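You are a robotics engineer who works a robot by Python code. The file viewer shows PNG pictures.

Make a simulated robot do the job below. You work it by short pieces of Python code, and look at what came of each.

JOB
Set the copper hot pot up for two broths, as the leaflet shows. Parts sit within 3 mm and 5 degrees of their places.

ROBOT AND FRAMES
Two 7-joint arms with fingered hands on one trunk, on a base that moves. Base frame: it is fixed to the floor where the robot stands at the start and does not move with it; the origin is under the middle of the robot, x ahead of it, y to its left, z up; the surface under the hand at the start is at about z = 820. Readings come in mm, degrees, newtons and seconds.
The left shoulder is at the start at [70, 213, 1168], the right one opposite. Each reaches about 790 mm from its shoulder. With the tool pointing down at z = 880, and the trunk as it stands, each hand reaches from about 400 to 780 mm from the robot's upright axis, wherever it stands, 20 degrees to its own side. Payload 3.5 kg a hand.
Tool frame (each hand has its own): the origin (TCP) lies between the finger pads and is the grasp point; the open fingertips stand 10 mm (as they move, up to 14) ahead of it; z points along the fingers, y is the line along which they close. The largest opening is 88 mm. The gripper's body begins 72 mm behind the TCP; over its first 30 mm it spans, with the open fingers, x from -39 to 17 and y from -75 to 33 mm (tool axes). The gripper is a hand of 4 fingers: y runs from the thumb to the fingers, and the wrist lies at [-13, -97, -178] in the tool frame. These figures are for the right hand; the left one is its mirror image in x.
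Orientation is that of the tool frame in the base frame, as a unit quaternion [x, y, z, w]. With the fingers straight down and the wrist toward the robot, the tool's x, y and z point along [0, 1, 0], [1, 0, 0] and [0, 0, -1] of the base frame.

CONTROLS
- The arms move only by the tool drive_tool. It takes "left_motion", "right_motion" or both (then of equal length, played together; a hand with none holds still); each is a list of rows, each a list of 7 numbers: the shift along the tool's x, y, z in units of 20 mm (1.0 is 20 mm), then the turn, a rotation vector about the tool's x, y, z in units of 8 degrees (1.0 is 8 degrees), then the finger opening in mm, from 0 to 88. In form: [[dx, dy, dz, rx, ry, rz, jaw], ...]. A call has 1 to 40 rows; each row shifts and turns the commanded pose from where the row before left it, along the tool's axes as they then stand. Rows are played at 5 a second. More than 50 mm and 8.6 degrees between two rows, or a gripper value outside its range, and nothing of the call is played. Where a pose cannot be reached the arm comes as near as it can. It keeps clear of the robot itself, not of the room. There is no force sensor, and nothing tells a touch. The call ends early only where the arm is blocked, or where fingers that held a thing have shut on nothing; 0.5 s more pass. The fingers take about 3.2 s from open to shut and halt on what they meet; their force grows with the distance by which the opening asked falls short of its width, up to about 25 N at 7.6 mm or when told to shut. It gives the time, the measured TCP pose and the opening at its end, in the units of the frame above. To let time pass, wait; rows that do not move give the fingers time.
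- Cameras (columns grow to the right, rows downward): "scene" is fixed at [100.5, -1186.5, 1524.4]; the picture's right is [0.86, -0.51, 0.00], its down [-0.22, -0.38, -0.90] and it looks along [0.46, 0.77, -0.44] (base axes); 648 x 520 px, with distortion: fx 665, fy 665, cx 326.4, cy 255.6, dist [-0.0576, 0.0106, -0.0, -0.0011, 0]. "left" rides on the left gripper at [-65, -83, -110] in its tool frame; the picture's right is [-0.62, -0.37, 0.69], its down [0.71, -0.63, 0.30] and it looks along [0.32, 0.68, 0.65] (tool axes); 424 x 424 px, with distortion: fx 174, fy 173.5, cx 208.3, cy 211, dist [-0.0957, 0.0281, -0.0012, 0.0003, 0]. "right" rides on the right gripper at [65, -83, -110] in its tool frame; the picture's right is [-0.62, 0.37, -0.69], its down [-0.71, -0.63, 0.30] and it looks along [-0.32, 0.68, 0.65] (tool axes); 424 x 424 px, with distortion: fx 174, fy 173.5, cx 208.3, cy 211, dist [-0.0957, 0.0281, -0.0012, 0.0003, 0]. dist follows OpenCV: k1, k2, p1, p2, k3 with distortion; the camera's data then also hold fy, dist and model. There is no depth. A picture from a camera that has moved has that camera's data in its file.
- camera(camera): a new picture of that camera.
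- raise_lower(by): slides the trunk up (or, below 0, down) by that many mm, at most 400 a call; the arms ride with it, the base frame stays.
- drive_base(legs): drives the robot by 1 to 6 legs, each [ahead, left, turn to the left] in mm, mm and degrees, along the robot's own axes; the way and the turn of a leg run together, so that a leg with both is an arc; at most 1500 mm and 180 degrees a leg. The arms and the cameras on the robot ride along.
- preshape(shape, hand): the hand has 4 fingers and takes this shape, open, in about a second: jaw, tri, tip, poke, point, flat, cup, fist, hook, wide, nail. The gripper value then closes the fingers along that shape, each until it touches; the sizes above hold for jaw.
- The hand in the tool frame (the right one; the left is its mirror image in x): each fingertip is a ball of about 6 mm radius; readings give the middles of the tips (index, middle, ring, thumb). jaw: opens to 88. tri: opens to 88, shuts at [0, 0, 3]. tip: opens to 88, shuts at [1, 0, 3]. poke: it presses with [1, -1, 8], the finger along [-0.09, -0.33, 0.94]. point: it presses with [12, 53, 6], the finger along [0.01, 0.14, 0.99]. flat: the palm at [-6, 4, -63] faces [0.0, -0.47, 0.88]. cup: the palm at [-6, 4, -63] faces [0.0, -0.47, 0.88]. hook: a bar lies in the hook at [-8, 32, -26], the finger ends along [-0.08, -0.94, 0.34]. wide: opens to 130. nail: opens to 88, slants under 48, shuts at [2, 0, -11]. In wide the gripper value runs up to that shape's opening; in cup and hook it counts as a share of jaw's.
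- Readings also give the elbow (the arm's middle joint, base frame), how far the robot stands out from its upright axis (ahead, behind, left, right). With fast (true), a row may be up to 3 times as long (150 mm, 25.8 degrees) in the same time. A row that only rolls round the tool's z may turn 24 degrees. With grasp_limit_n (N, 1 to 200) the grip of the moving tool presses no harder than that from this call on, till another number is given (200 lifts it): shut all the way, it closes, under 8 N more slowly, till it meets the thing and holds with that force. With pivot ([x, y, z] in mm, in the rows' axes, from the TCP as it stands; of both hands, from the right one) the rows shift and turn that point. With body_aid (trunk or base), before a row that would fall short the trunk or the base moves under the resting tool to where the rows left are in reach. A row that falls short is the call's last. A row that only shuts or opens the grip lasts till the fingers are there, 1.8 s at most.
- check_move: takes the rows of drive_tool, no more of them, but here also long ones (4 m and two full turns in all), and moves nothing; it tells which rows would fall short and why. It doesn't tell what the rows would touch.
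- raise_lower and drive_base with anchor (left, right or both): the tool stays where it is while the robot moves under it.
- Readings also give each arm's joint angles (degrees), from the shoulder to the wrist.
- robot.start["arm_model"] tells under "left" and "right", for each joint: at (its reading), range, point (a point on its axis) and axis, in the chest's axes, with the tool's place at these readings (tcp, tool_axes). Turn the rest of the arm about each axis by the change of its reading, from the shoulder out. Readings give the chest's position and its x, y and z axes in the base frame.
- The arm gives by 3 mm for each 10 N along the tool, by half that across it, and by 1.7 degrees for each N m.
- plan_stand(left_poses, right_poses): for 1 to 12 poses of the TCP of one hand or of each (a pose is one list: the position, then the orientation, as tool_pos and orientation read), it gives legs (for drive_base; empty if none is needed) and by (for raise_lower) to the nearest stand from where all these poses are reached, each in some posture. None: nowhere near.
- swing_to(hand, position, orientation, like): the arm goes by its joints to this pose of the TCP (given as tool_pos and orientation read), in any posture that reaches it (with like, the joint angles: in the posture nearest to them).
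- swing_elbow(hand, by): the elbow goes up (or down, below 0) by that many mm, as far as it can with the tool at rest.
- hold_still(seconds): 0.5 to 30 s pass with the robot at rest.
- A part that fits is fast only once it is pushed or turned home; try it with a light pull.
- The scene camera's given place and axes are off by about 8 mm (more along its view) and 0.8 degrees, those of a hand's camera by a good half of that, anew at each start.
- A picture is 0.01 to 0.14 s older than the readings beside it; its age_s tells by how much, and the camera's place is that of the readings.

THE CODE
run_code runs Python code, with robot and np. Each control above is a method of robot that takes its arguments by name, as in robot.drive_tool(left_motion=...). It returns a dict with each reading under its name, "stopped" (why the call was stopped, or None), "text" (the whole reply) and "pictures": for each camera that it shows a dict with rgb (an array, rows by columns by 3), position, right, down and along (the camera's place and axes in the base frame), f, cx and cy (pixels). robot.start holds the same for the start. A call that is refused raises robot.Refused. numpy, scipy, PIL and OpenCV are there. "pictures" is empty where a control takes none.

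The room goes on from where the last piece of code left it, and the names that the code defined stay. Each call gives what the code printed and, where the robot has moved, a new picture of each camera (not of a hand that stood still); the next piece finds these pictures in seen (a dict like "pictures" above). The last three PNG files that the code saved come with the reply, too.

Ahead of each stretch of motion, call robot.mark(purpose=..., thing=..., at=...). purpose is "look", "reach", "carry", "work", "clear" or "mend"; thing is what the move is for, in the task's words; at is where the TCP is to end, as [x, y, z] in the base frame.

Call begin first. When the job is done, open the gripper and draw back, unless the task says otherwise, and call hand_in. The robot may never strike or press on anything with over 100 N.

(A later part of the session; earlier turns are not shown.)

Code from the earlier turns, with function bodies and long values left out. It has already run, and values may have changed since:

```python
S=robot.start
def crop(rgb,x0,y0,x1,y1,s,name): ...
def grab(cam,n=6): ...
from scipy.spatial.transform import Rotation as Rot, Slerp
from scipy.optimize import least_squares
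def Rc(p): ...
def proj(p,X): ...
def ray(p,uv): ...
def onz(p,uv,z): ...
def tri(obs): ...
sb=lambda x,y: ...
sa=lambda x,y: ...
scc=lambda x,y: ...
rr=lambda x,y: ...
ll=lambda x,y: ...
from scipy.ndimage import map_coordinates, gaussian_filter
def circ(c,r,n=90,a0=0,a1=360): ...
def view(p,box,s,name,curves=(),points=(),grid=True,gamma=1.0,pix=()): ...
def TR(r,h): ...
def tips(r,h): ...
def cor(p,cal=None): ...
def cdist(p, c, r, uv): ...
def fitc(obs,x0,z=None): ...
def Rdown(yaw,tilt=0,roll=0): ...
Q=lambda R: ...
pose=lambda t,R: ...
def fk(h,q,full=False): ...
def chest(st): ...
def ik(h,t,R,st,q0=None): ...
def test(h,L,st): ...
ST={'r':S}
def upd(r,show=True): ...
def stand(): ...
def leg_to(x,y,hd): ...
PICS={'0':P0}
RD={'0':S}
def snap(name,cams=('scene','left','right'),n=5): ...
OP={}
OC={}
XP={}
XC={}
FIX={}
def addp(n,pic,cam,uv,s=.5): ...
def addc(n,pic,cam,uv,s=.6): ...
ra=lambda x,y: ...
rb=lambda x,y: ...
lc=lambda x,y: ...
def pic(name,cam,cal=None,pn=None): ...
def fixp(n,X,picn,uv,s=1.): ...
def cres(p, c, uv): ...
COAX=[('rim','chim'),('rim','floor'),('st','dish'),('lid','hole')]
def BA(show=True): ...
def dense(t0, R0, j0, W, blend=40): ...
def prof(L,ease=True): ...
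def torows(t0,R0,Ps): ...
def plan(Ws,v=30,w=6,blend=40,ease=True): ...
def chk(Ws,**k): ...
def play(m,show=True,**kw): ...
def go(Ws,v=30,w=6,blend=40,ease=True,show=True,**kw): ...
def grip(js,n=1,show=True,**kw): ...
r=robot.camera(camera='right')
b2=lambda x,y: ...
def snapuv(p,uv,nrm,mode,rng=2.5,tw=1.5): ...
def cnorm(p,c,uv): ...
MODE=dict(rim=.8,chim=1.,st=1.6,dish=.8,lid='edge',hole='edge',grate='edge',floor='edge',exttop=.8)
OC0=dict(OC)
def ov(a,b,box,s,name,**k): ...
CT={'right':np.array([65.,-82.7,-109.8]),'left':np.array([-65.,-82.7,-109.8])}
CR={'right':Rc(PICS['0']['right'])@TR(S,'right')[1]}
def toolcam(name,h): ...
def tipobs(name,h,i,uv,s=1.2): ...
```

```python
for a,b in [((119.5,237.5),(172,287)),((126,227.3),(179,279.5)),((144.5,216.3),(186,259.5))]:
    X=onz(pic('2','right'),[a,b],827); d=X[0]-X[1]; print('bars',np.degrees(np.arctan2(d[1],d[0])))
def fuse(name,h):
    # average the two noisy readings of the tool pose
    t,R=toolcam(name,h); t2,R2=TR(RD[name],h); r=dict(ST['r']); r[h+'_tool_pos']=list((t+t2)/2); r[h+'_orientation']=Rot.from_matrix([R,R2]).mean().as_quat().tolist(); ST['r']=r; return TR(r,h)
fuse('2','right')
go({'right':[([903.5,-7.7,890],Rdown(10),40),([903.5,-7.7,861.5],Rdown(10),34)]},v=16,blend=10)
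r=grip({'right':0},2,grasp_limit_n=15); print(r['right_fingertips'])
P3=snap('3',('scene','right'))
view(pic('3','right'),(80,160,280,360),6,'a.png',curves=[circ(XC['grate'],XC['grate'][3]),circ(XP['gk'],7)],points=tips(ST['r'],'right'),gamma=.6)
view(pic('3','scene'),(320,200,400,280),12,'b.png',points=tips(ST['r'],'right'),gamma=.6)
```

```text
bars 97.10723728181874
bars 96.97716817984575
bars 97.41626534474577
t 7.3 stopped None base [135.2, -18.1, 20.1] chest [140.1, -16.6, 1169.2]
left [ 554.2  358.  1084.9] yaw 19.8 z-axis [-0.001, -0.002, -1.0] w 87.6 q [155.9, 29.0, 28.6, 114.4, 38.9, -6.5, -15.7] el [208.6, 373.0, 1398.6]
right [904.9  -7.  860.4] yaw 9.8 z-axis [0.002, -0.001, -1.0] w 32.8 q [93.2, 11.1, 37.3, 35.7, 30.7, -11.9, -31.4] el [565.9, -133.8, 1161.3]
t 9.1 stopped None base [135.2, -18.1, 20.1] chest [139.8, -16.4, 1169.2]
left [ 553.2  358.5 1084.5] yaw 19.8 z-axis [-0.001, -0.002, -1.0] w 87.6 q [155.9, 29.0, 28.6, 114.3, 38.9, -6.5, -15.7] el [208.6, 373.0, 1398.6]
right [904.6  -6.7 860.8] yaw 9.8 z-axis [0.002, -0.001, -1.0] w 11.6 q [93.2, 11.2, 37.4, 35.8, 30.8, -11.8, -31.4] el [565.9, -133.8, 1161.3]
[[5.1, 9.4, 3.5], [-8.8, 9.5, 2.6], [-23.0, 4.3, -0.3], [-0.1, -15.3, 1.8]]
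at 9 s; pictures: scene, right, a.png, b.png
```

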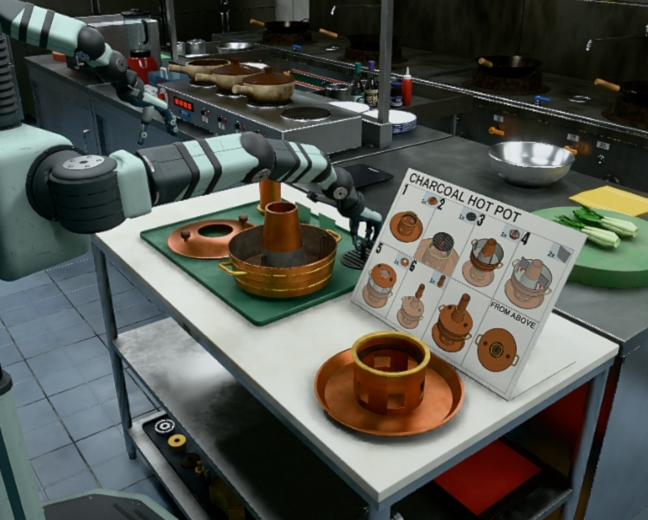

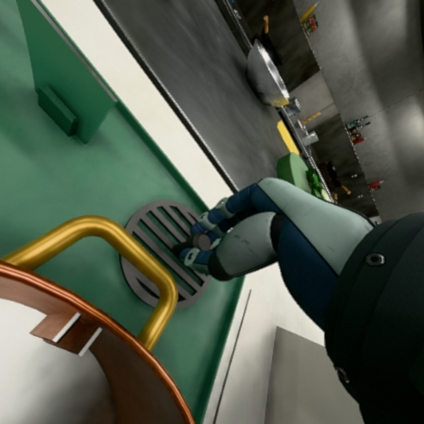

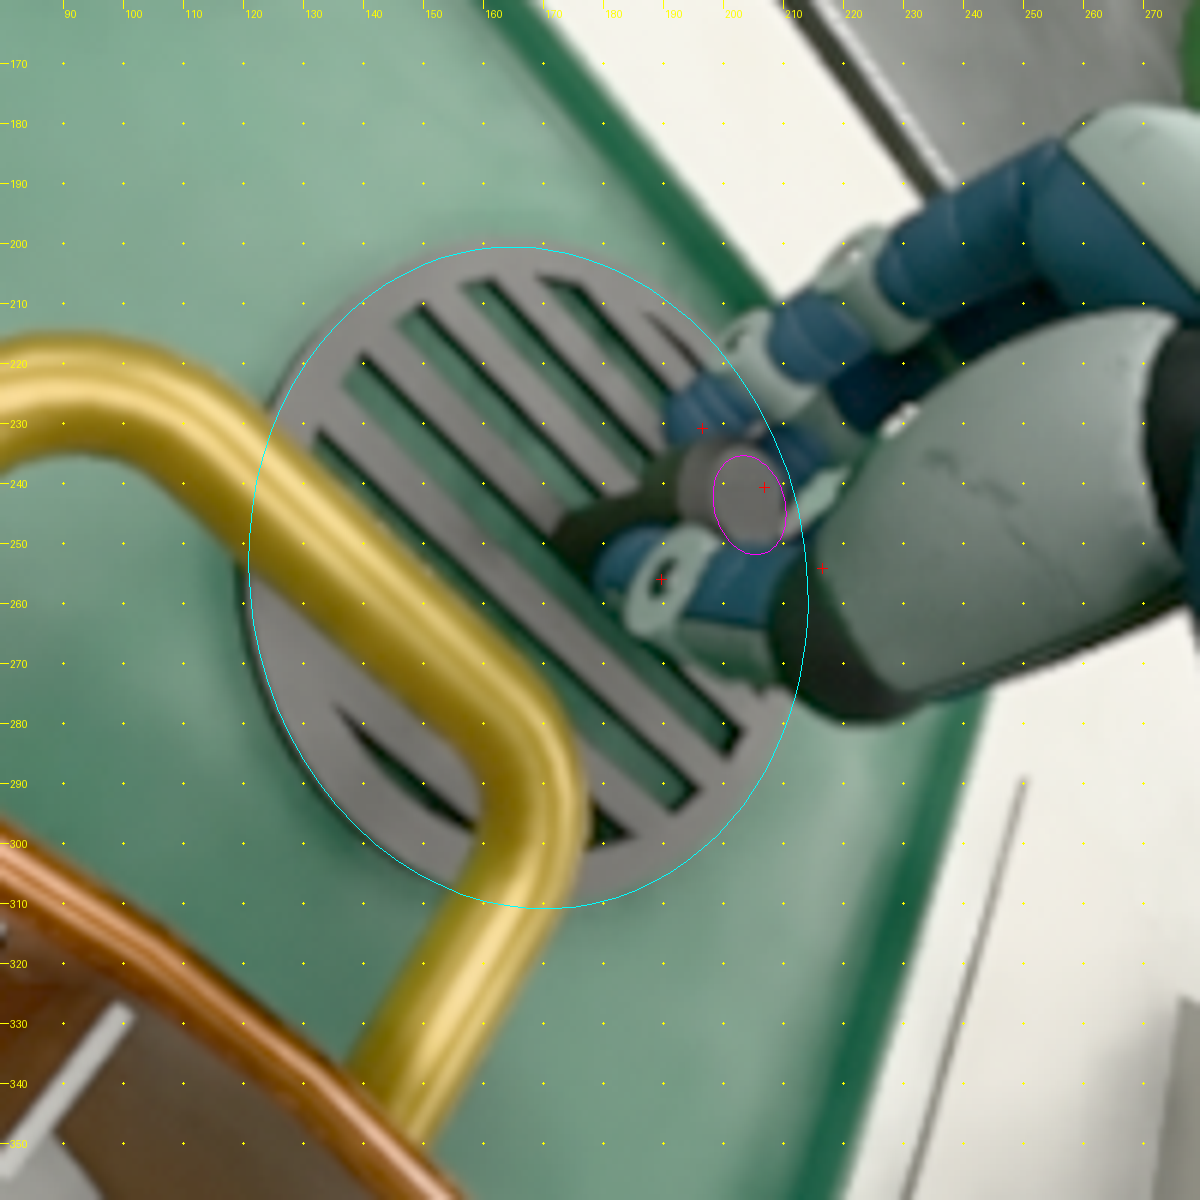

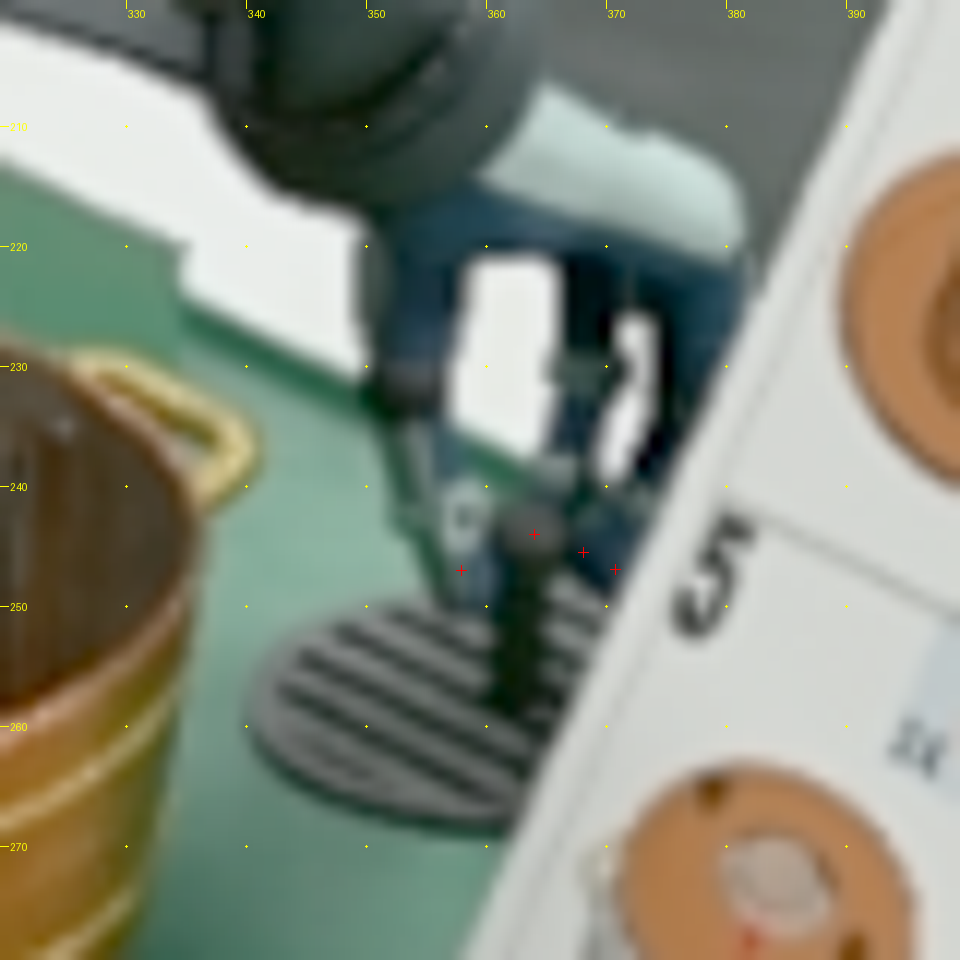

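```python
def oncyl(p,uv,c,r,far=False):
    d=ray(p,uv)[0]; o=p['position'][:2]-c[:2]; a=d[:2]@d[:2]; b=o@d[:2]; t=(-b+(1 if far else -1)*np.sqrt(b*b-a*(o@o-r*r)))/a
    X=p['position']+t*d; return round(np.degrees(np.arctan2(X[1]-c[1],X[0]-c[0])),1),round(X[2],1)
p=pic('0','scene')
for a in [(522,590),(630,585),(345,500),(412,558)]: print(oncyl(p,scc(*a),XC['st'],59.5))
for a in [(445,300),(543,300),(648,310)]: print(oncyl(p,scc(*a),XC['st'],57,True))
print('ledge',oncyl(p,scc(540,203),XC['st'],56,True),oncyl(p,scc(540,232),XC['st'],50,True))
fuse('3','right')
W={'right':[([910,-7,900],Rdown(10),0),([906,-10,1010],Rdown(10),0),([770,-100,1050],Rdown(9),0),([664,-420,1030],Rdown(7),0),([661.5,-450.5,965],Rdown(7),0)]}
chk(W,blend=60)
```

```text
(np.float64(-128.7), np.float64(835.6))
(np.float64(-100.1), np.float64(834.4))
(np.float64(173.9), np.float64(839.4))
(np.float64(-159.1), np.float64(836.7))
(np.float64(81.9), np.float64(851.7))
(np.float64(52.2), np.float64(848.8))
(np.float64(20.2), np.float64(853.7))
ledge (np.float64(54.6), np.float64(882.8)) (np.float64(54.3), np.float64(876.9))
25 rows; every row is in reach
right fingertips at the last pose, as now bent (base frame): [[669.0, -446.0, 960.0], [671.0, -460.0, 961.0], [668.0, -475.0, 964.0], [645.0, -454.0, 962.0]]
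at 9 s; pictures: scene
```

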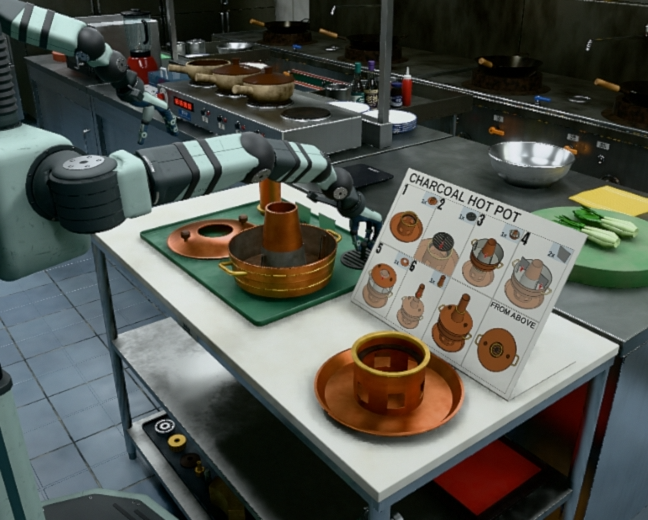

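```python
robot.mark(purpose='carry',thing='grate',at=[661,-450,921])
W={'right':[([910,-7,900],Rdown(10),0),([906,-10,1010],Rdown(10),0),([770,-100,1050],Rdown(10),0),([664,-420,1030],Rdown(9.3),0),([661.5,-450.5,962],Rdown(9.3),0)]}
r=go(W,blend=60); print(r['right_fingertips'])
P4=snap('4',('scene','right'))
view(pic('4','right'),(40,130,280,370),5,'a.png',curves=[circ(XC['st'],XC['st'][3]),circ(XC['dish'],XC['dish'][3])],points=tips(ST['r'],'right'),gamma=.7)
view(pic('4','scene'),(320,260,470,420),8,'b.png',points=tips(ST['r'],'right'),gamma=.7)
```

```text
t 15.6 stopped None base [135.2, -18.1, 20.1] chest [139.5, -19.9, 1166.9]
left [ 553.9  356.9 1084.6] yaw 19.8 z-axis [-0.002, 0.001, -1.0] w 87.6 q [155.6, 28.9, 28.6, 113.8, 38.9, -6.7, -16.0] el [211.4, 373.1, 1396.8]
right [ 659.8 -451.3  961. ] yaw 9.4 z-axis [-0.003, -0.0, -1.0] w 10.4 q [103.5, 110.3, 89.7, 98.6, 65.9, 1.7, -92.3] el [303.2, -490.5, 1150.0]
[[4.4, 9.1, 2.6], [-8.8, 9.5, 2.6], [-23.3, 2.1, -0.2], [-1.3, -17.3, 2.2]]
at 16 s; pictures: scene, right, a.png, b.png
```

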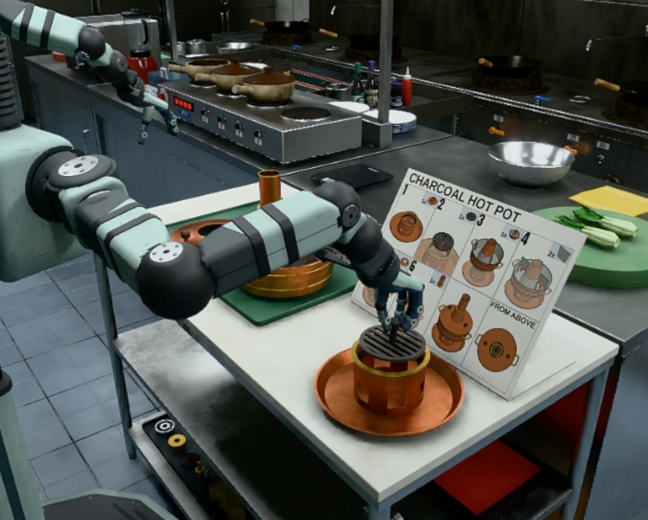

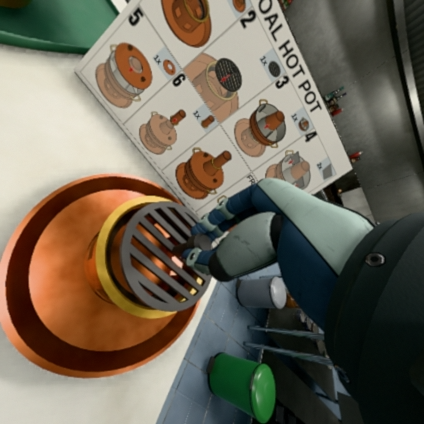

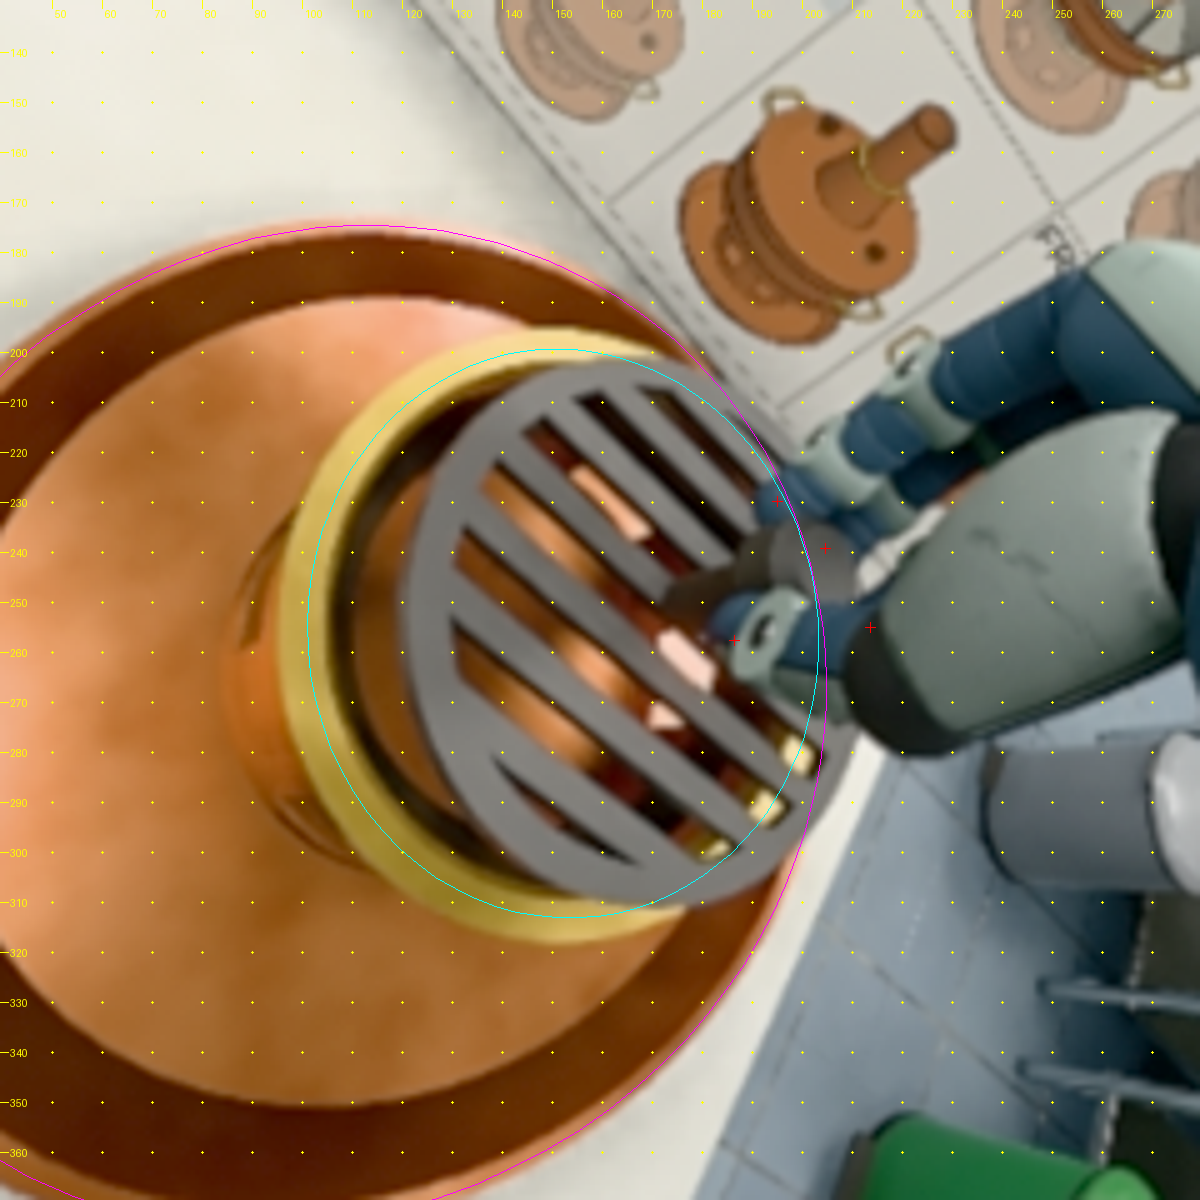

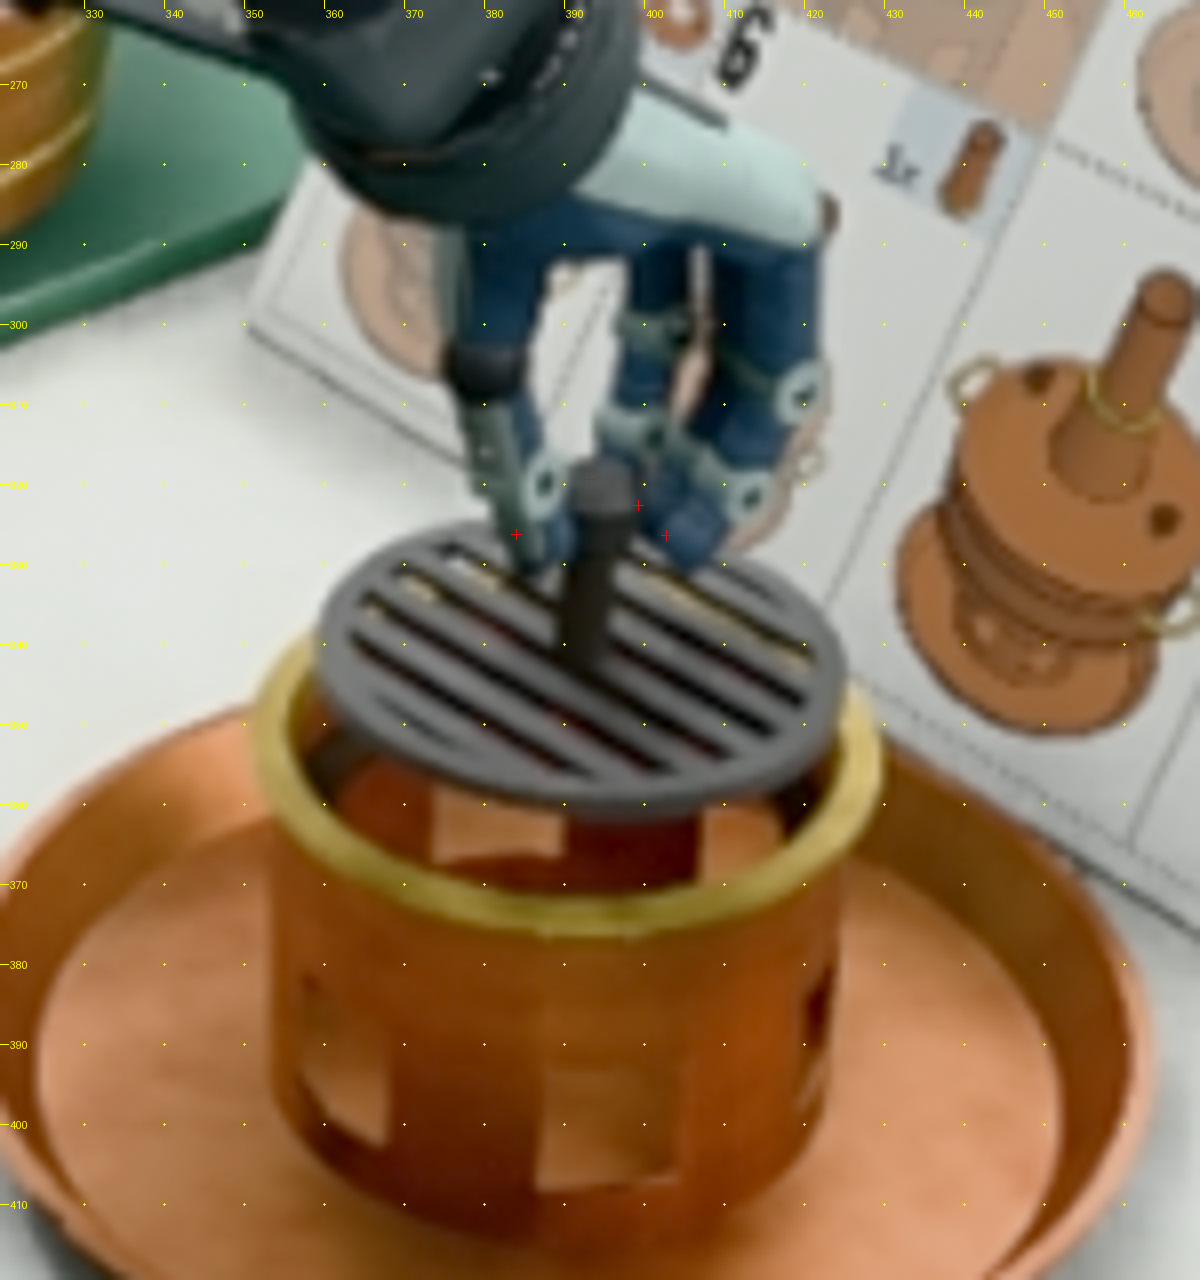

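```python
def px(box,s): return lambda L:np.array([(box[0]+x/s-.5,box[1]+y/s-.5) for x,y in L])
a4=px((40,130),5); b4=px((320,260),8)
def sn(p,uv,c,mode='edge',rng=1.5):
    return snapuv(p,uv,cnorm(p,np.array(c,float),uv),mode,rng)[0]
pr,ps=pic('4','right'),pic('4','scene')
so=sn(pr,a4([(560,325),(440,352),(340,440),(285,560),(283,700),(340,835),(440,915),(560,944),(650,926)]),XC['st'])
si=sn(pr,a4([(545,366),(460,388),(378,463),(333,568),(330,690),(378,800),(462,872),(560,898)]),XC['st'])
addc('st','4','right',a4([(552,346),(450,372),(360,452),(309,564),(306,695),(359,818),(451,893),(560,921)]))
addc('dishf','4','right',sn(pr,a4([(500,316),(380,294),(230,320),(100,400),(20,495),(40,985),(170,1080),(330,1108),(500,1075),(630,985)]),[660,-452,822,106]))
addc('dishf','4','scene',sn(ps,b4([(38,1060),(60,960),(140,870),(230,825),(60,1160),(890,860),(980,935),(1045,1030),(1060,1130),(1030,1225)]),[660,-452,822,106]))
XC['dishf']=np.array([660,-452,822,106.]); COAX.append(('st','dishf'))
addp('leafBL','4','right',(74.5,70),1.)
addp('leafTR','4','right',(353.5,169),1.); addp('leafTR','0','scene',sa(1240,378))
t4=(toolcam('4','right')[0]+TR(RD['4'],'right')[0])/2; R4=TR(RD['4'],'right')[1]
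fixp('rth4',t4+R4@[-.5,-16,2],'4',(386.3,327)); fixp('rri4',t4+R4@[-23,2.5,0],'4',(405.5,326.3))
BA(['st','dishf','dish','rim','chim'])
def circ3(x,r,n=120):
    R=Rot.from_rotvec(np.radians([x[3],x[4],0])).as_matrix(); return circ([0,0,0],r,n)@R.T+x[:3]
def pdist(C,uv):
    A=C[:-1];B=C[1:]; d=B-A; u=np.clip(((uv[:,None]-A)*d).sum(2)/(d*d).sum(1),0,1); e=uv[:,None]-(A+u[...,None]*d); i=np.argmin((e*e).sum(2),1); k=np.arange(len(uv))
    return (e[k,i,0]*d[i,1]-e[k,i,1]*d[i,0])/np.linalg.norm(d[i],axis=1)
pr,ps=pic('4','right'),pic('4','scene')
g_r=sn(pr,a4([(620,360),(540,373),(470,425),(428,505),(409,600),(420,710),(470,820),(540,880),(650,908),(740,885),(810,820),(850,750),(700,382)]),[660,-452,926],rng=1.)
g_s=sn(ps,b4([(315,640),(335,585),(400,538),(470,521),(745,560),(815,620),(846,690),(820,755),(740,790),(620,800),(480,780),(360,715)]),[660,-452,926],rng=.8)
f=lambda x:np.r_[pdist(proj(pr,circ3(x,x[5])),g_r),pdist(proj(ps,circ3(x,x[5])),g_s)]
o=least_squares(f,[660,-452,926,0,0,53.5],loss='soft_l1',f_scale=.5); print(o.x,o.fun.round(1)); print('tcp',t4)
view(pr,(40,130,280,370),5,'a.png',curves=[circ(XC['st'],XC['st'][3]),circ3(o.x,o.x[5]),circ(XC['dishf'],XC['dishf'][3])],pix=g_r,gamma=.7)
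view(ps,(320,260,470,420),8,'b.png',curves=[circ(XC['st'],XC['st'][3]),circ3(o.x,o.x[5]),circ(XC['dishf'],XC['dishf'][3])],pix=g_s,points=tips(ST['r'],'right'),gamma=.7)
```

```text
cal scene [-4.07  2.94 14.82 -0.1  -0.18 -0.11] sd [1.96 1.96 2.92 0.09 0.08 0.09]
cal left [ 0.39 -1.34 -6.86 -0.07 -0.22 -0.26] sd [1.32 1.23 1.32 0.15 0.15 0.14]
cal right [ 3.34  2.39 -0.1  -0.12 -0.33 -0.25] sd [0.84 0.84 1.07 0.11 0.11 0.1 ]
c chim [699.03   4.76 994.33  32.32] sd [0.88 0.78 0.93 0.19]
c dish [ 657.93 -451.7   838.51  123.38] sd [0.99 0.92 1.34 0.57]
c dishf [ 657.95 -451.61  821.81  106.98] sd [0.99 0.92 1.38 0.44]
c rim [699.12   4.71 908.45 118.39] sd [0.87 0.77 0.94 0.2 ]
c st [ 657.95 -451.68  904.21   60.14] sd [0.98 0.91 1.07 0.28]
bad [(('P', 'div1L', '0', 'left'), 0.6), (('P', 'div1R', '0', 'left'), 0.93), (('P', 'div2L', '0', 'left'), 0.71), (('P', 'div2R', '0', 'left'), 0.76), (('P', 'leafBL', '0', 'right'), 0.65), (('P', 'div1L', '1', 'right'), 0.68), (('P', 'div2BR', '1', 'left'), 0.54), (('P', 'rth2', '2', 'scene'), 0.58), (('P', 'rth4', '4', 'scene'), 0.57), (('P', 'rri4', '4', 'scene'), 0.88), (('C', 'rim', '0', 'left'), 0.61), (('C', 'st', '0', 'right'), 0.52), (('C', 'dish', '0', 'scene'), 0.85), (('C', 'dish', '0', 'right'), 0.7), (('C', 'lid', '0', 'left'), 0.86), (('C', 'lid', '0', 'right'), 0.74), (('C', 'grate', '0', 'right'), 0.55), (('C', 'grate', '1', 'left'), 0.52), (('C', 'lid', '1', 'right'), 0.6), (('C', 'lid', '1', 'left'), 0.82), (('C', 'rim', '2', 'right'), 0.56)]
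[ 657.82 -455.98  927.21    0.48    3.38   53.51] [-0.2  0.1 -0.5  0.3  0.4  0.1 -0.5 -0.1  0.2 -0.   0.4 -0.4  0.3 -0.4  0.3 -0.1 -0.2  0.3 -0.2  0.1 -0.9  0.2  0.4 -0.  -0.3]
tcp [ 660.24 -451.98  960.88]
at 16 s; pictures: a.png, b.png
```

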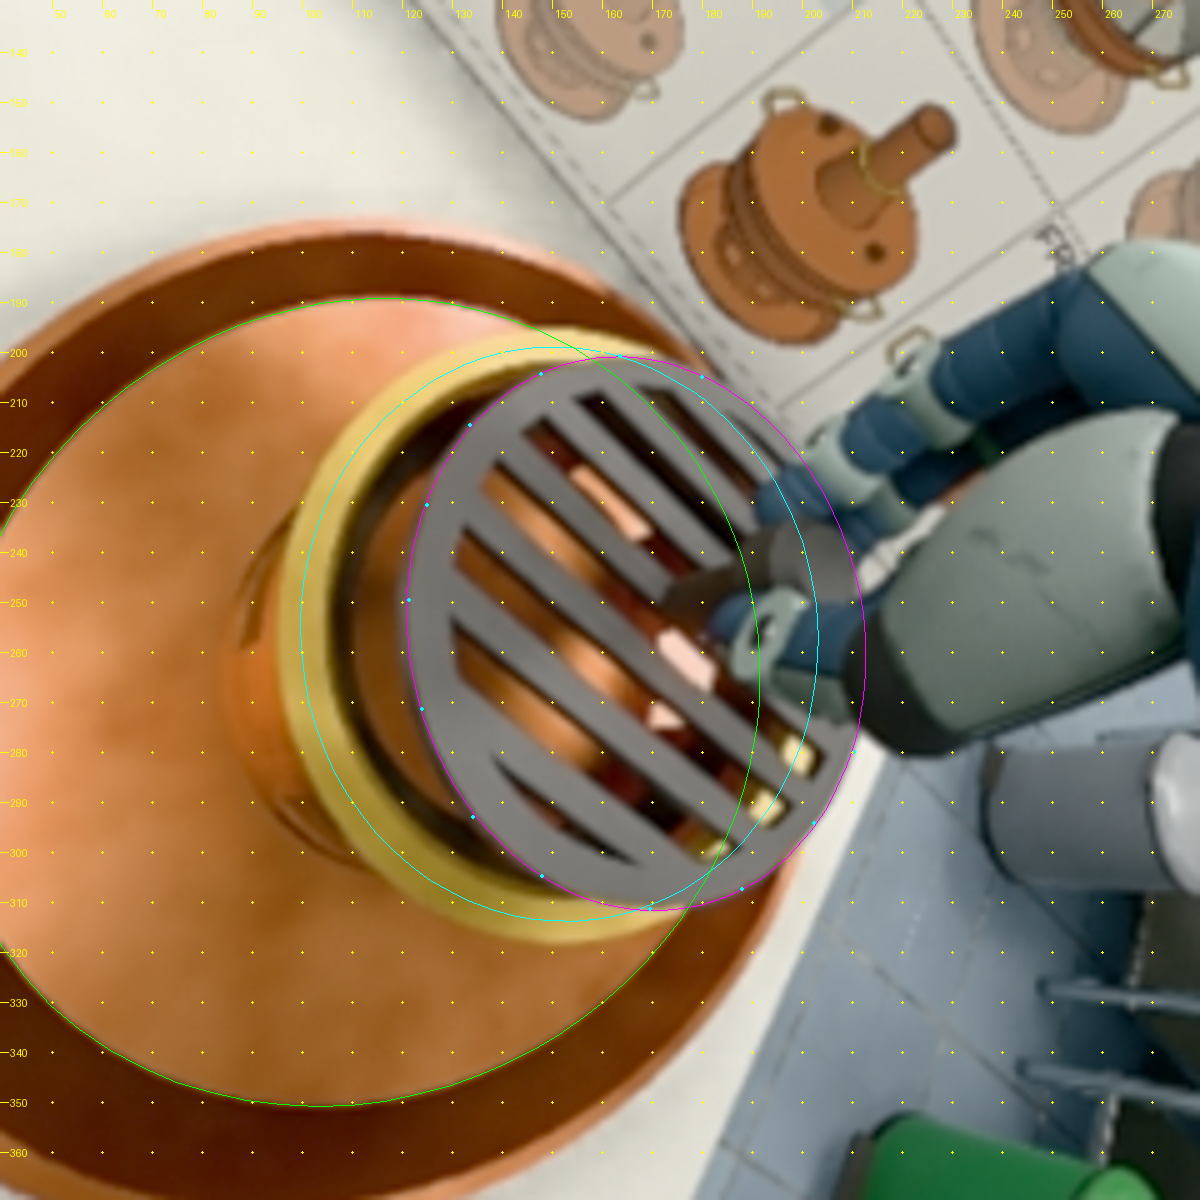

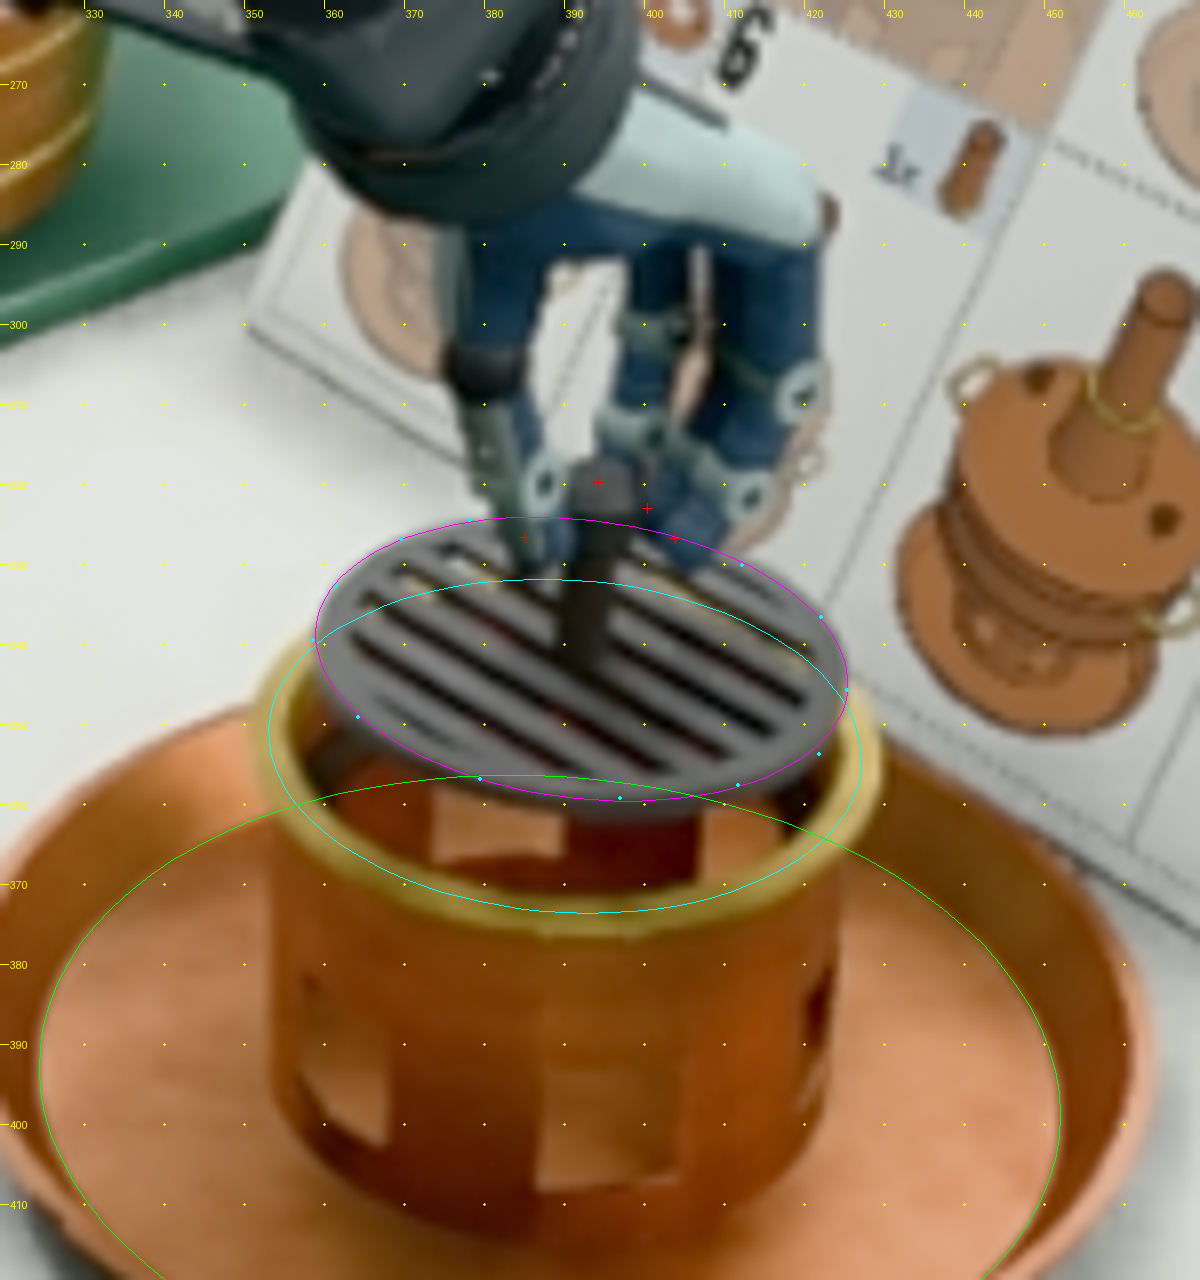

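```python
t,R=fuse('4','right')
def about(t,R,c,rv,c2):
    M=Rot.from_rotvec(np.radians(rv)).as_matrix(); return np.array(c2)+M@(t-np.array(c)),M@R
c=np.array([657.6,-455.5,927.2])
t1,R1=about(t,R,c,[-.3,-3,0],[658,-451.7,916]); t2,_=about(t,R,c,[-.3,-3,0],[658,-451.7,887.5])
r=go({'right':[(t1,R1,0),(t2,R1,0)]},v=7,w=2,blend=4); print(r['right_fingertips'])
P5=snap('5',('scene','right'))
cv=[circ(XC['st'],XC['st'][3]),circ([658,-451.7,887.5],53.5)]
view(pic('5','right'),(60,130,300,370),5,'a.png',curves=cv,gamma=.7)
view(pic('5','scene'),(330,280,450,400),9,'b.png',curves=cv,gamma=.7)
```

```text
t 17.7 stopped None base [135.2, -18.1, 20.1] chest [139.4, -19.9, 1166.9]
left [ 553.8  356.8 1084.6] yaw 19.8 z-axis [-0.002, 0.001, -1.0] w 87.6 q [155.6, 28.9, 28.6, 113.8, 38.9, -6.7, -16.0] el [211.4, 373.1, 1396.8]
right [ 659.7 -447.4  921.4] yaw 9.5 z-axis [0.051, -0.001, -0.999] w 9.0 q [103.8, 114.0, 79.6, 102.2, 53.3, 4.0, -94.1] el [287.8, -491.2, 1141.6]
[[5.0, 9.0, 3.9], [-8.8, 9.5, 2.6], [-23.3, 2.1, -0.2], [0.6, -15.6, 1.8]]
at 18 s; pictures: scene, right, a.png, b.png
```

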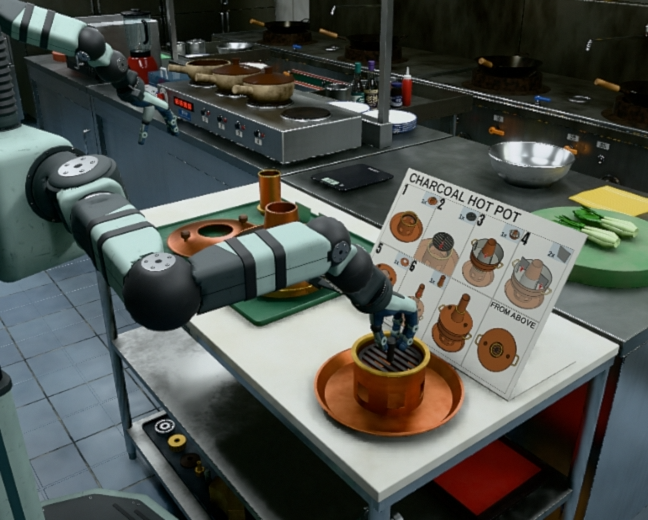

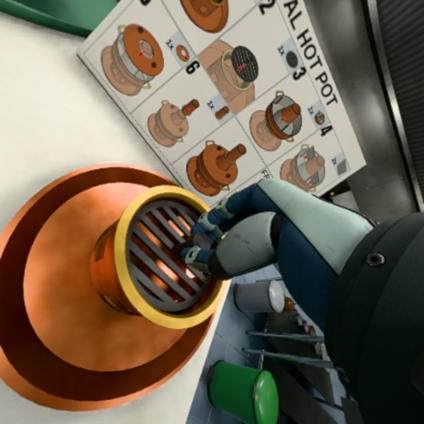

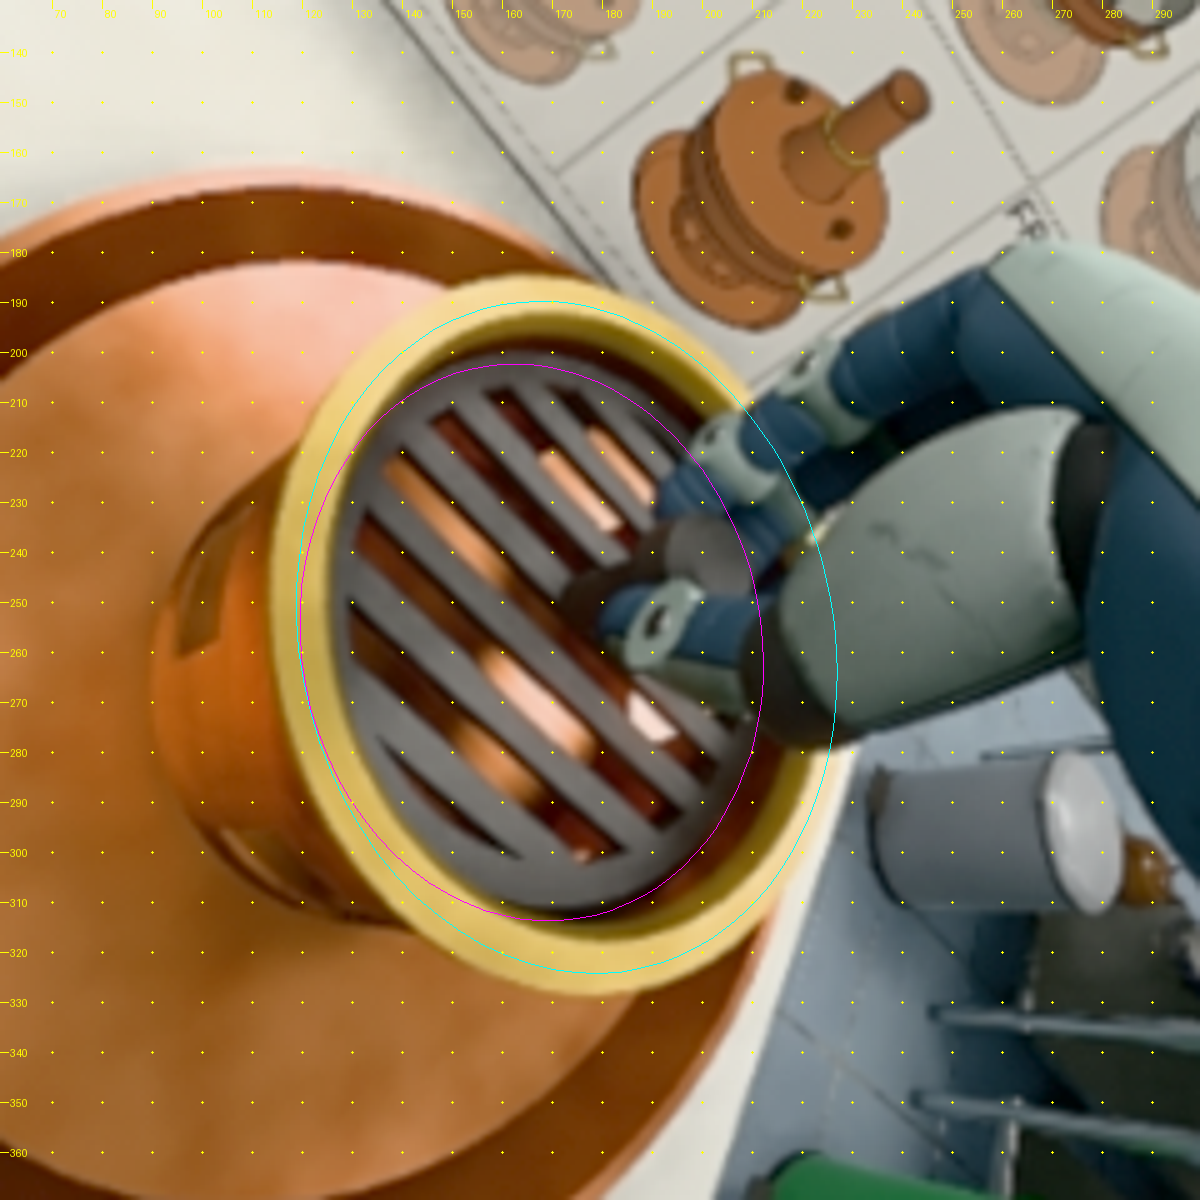

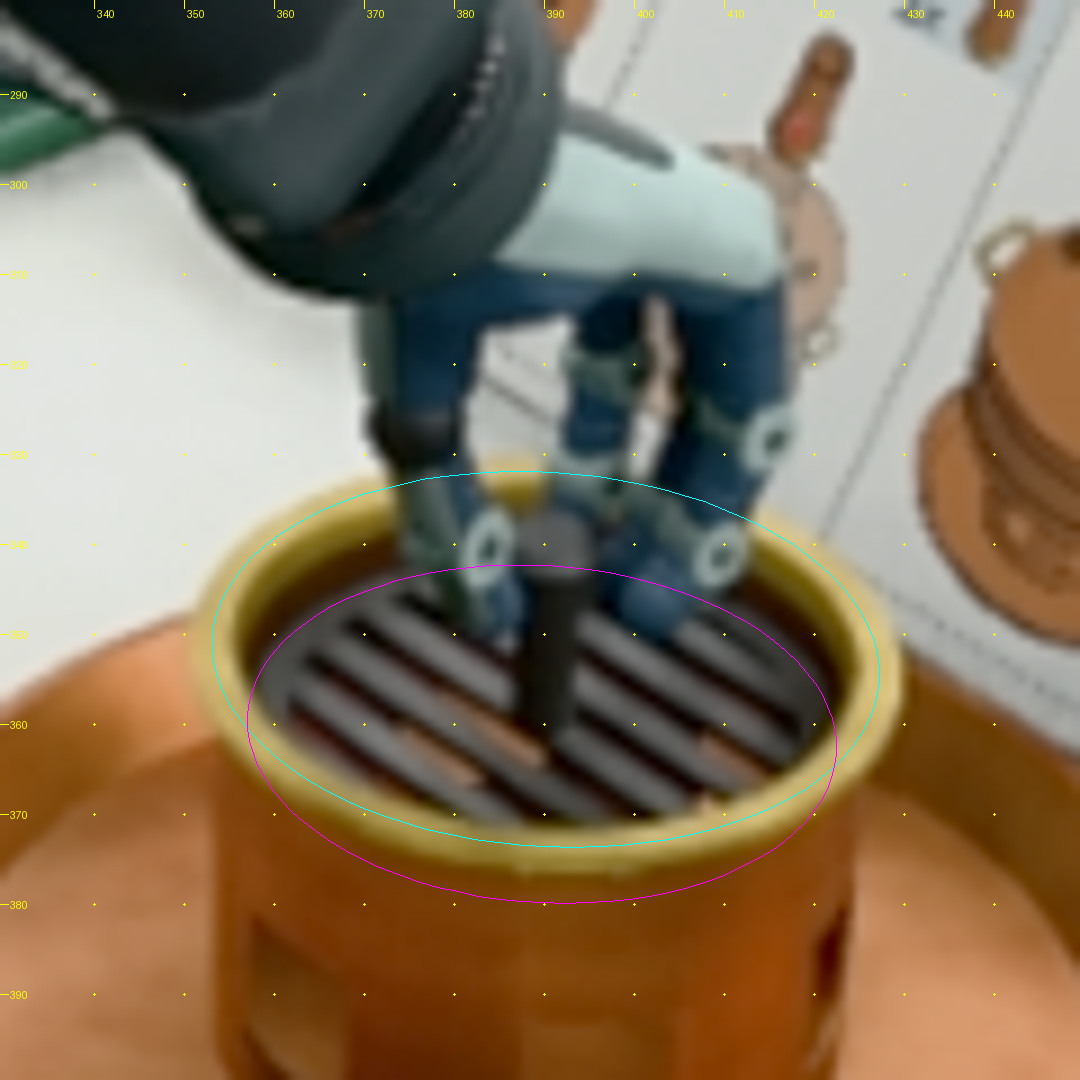

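```python
t,R=fuse('5','right')
go({'right':[(t+[-1,-1,-1.5],R,0)]},show=False)
robot.mark(purpose='clear',thing='grate',at=[659,-448,1000])
r=grip({'right':40},1)
for y in (55,70,85):
    print(y); chk({'right':[([659,-448,1020],Rdown(10),50),([695,0,1050],Rdown(y),88),([695,7,981],Rdown(y),88),([695,7,1110],Rdown(y),88),([660,-220,1115],Rdown(y-45),88),([658,-447,1110],Rdown(y-91),88),([658,-447,1045],Rdown(y-91),88)]},v=50,w=8,ease=False)
    test('right',[([695,7,981],Rdown(y)),([695,7,1110],Rdown(y)),([658,-447,1110],Rdown(y-91)),([658,-447,1045],Rdown(y-91))],stand())
```

```text
t 20.1 stopped None base [135.2, -18.1, 20.1] chest [139.0, -19.6, 1166.9]
left [ 553.7  356.9 1084.6] yaw 19.8 z-axis [-0.002, 0.001, -1.0] w 87.6 q [155.5, 28.9, 28.7, 113.8, 38.9, -6.7, -15.9] el [211.4, 373.1, 1396.8]
right [ 659.4 -448.7  921.2] yaw 9.3 z-axis [0.054, -0.001, -0.999] w 39.3 q [103.8, 114.0, 79.3, 101.9, 52.9, 3.8, -94.4] el [287.8, -491.2, 1141.6]
55
26 rows; right hand would fall short: row 20, 21, 22, 23, 24 (row 20: joint 1, 5 at its end (1 is at the shoulder); short by 18.0 mm and 3.0 degrees; another posture of the arm reaches the last pose; with body_aid the robot looks for a place from which the rows are in reach)
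right fingertips at the last pose, as now bent (base frame): [[682.0, -459.0, 1039.0], [673.0, -470.0, 1040.0], [665.0, -481.0, 1043.0], [636.0, -432.0, 1040.0]]
   right [695   7 981] [131.  40.  39. 107.  27.  -4. -57.] 0.0 elbow [ 517. -290. 1307.]
   right [ 695    7 1110] [142.  40.  49. 101.  42. -20. -56.] 0.0 elbow [ 485. -300. 1347.]
   right [ 658 -447 1110] [167.  11. -57. 111.  -5. -16.   3.] 0.0 elbow [ 376. -243. 1442.]
   right [ 658 -447 1045] [160.  16. -57. 115.  -8.  -4.   4.] 0.0 elbow [ 413. -253. 1422.]
70
26 rows; right hand would fall short: row 20, 21, 22, 23, 24 (row 20: joint 1, 5 at its end (1 is at the shoulder); short by 11.0 mm and 2.0 degrees; another posture of the arm reaches the last pose; with body_aid the robot looks for a place from which the rows are in reach)
right fingertips at the last pose, as now bent (base frame): [[684.0, -452.0, 1040.0], [679.0, -465.0, 1041.0], [674.0, -478.0, 1044.0], [633.0, -438.0, 1041.0]]
   right [695   7 981] [130.  39.  35. 102.  19. -16. -71.] 0.0 elbow [ 519. -288. 1305.]
   right [ 695    7 1110] [142.  39.  45.  96.  34. -32. -69.] 0.0 elbow [ 487. -297. 1345.]
   right [ 658 -447 1110] [167.  14. -63. 109. -19. -17. -10.] 0.0 elbow [ 377. -256. 1438.]
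   right [ 658 -447 1045] [161.  19. -62. 112. -20.  -6. -12.] 0.0 elbow [ 408. -273. 1419.]
85
26 rows; every row is in reach
right fingertips at the last pose, as now bent (base frame): [[684.0, -445.0, 1040.0], [683.0, -459.0, 1041.0], [681.0, -473.0, 1044.0], [631.0, -445.0, 1041.0]]
   right [695   7 981] [126.  40.  40.  95.  21. -29. -87.] 0.0 elbow [ 528. -287. 1289.]
   right [ 695    7 1110] [140.  37.  42.  90.  29. -44. -82.] 0.0 elbow [ 494. -285. 1344.]
   right [ 658 -447 1110] [167.  18. -68. 104. -32. -21. -21.] 0.0 elbow [ 380. -278. 1431.]
   right [ 658 -447 1045] [162.  23. -67. 108. -31. -11. -25.] 0.0 elbow [ 408. -296. 1412.]
at 20 s; pictures: scene, right
```

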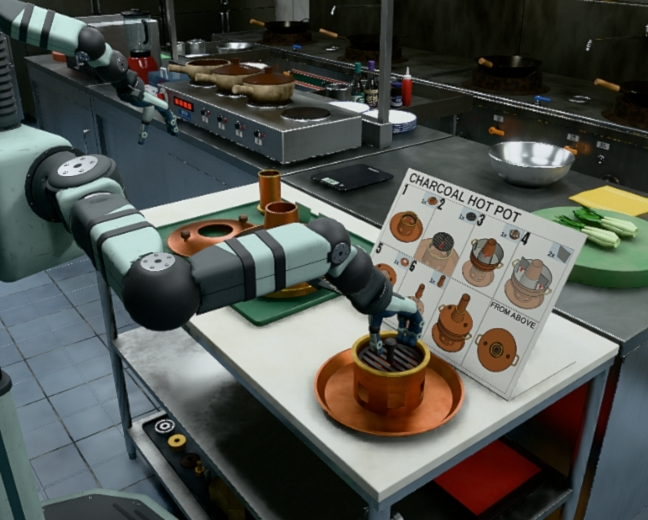

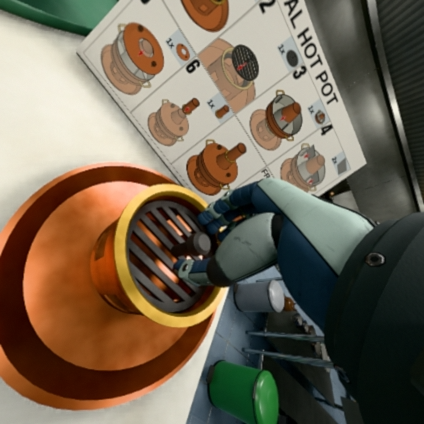

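```python
P6=snap('6',('scene','right')); fuse('6','right')
robot.mark(purpose='reach',thing='pot',at=[694.5,4.7,981])
r=go({'right':[([659,-440,1030],Rdown(12),44),([690,-100,1065],Rdown(78),88),([694.5,4.7,1060],Rdown(90),88),([694.5,4.7,1018],Rdown(90),88)]},v=36,w=7,blend=50)
P7=snap('7',('scene','right'))
cv=[circ(XC[n],XC[n][3]) for n in ('rim','chim','floor')]
view(pic('7','right'),(0,100,320,420),4,'a.png',curves=cv,points=tips(r,'right'),gamma=.7)
view(pic('7','scene'),(330,300,450,400),9,'b.png',curves=[circ(XC['st'],XC['st'][3]),circ([658,-451.7,887.5],53.5),circ([658,-451.7,928],7)],gamma=.7)
view(pic('7','scene'),(210,120,350,300),7,'c.png',curves=cv[:2],points=tips(r,'right'),gamma=.7)
```

```text
t 24.8 stopped None base [135.2, -18.1, 20.1] chest [140.6, -16.5, 1167.7]
left [ 553.7  356.5 1085.4] yaw 19.8 z-axis [-0.001, -0.002, -1.0] w 87.6 q [155.7, 29.1, 28.8, 114.2, 39.2, -6.5, -15.8] el [210.2, 372.7, 1397.9]
right [ 695.2    1.5 1015.6] yaw 90.1 z-axis [-0.002, -0.002, -1.0] w 83.5 q [102.6, 46.9, 89.3, 88.0, 64.0, -24.2, -109.6] el [548.4, -306.9, 1216.9]
at 25 s; pictures: scene, right, a.png, b.png, c.png
```

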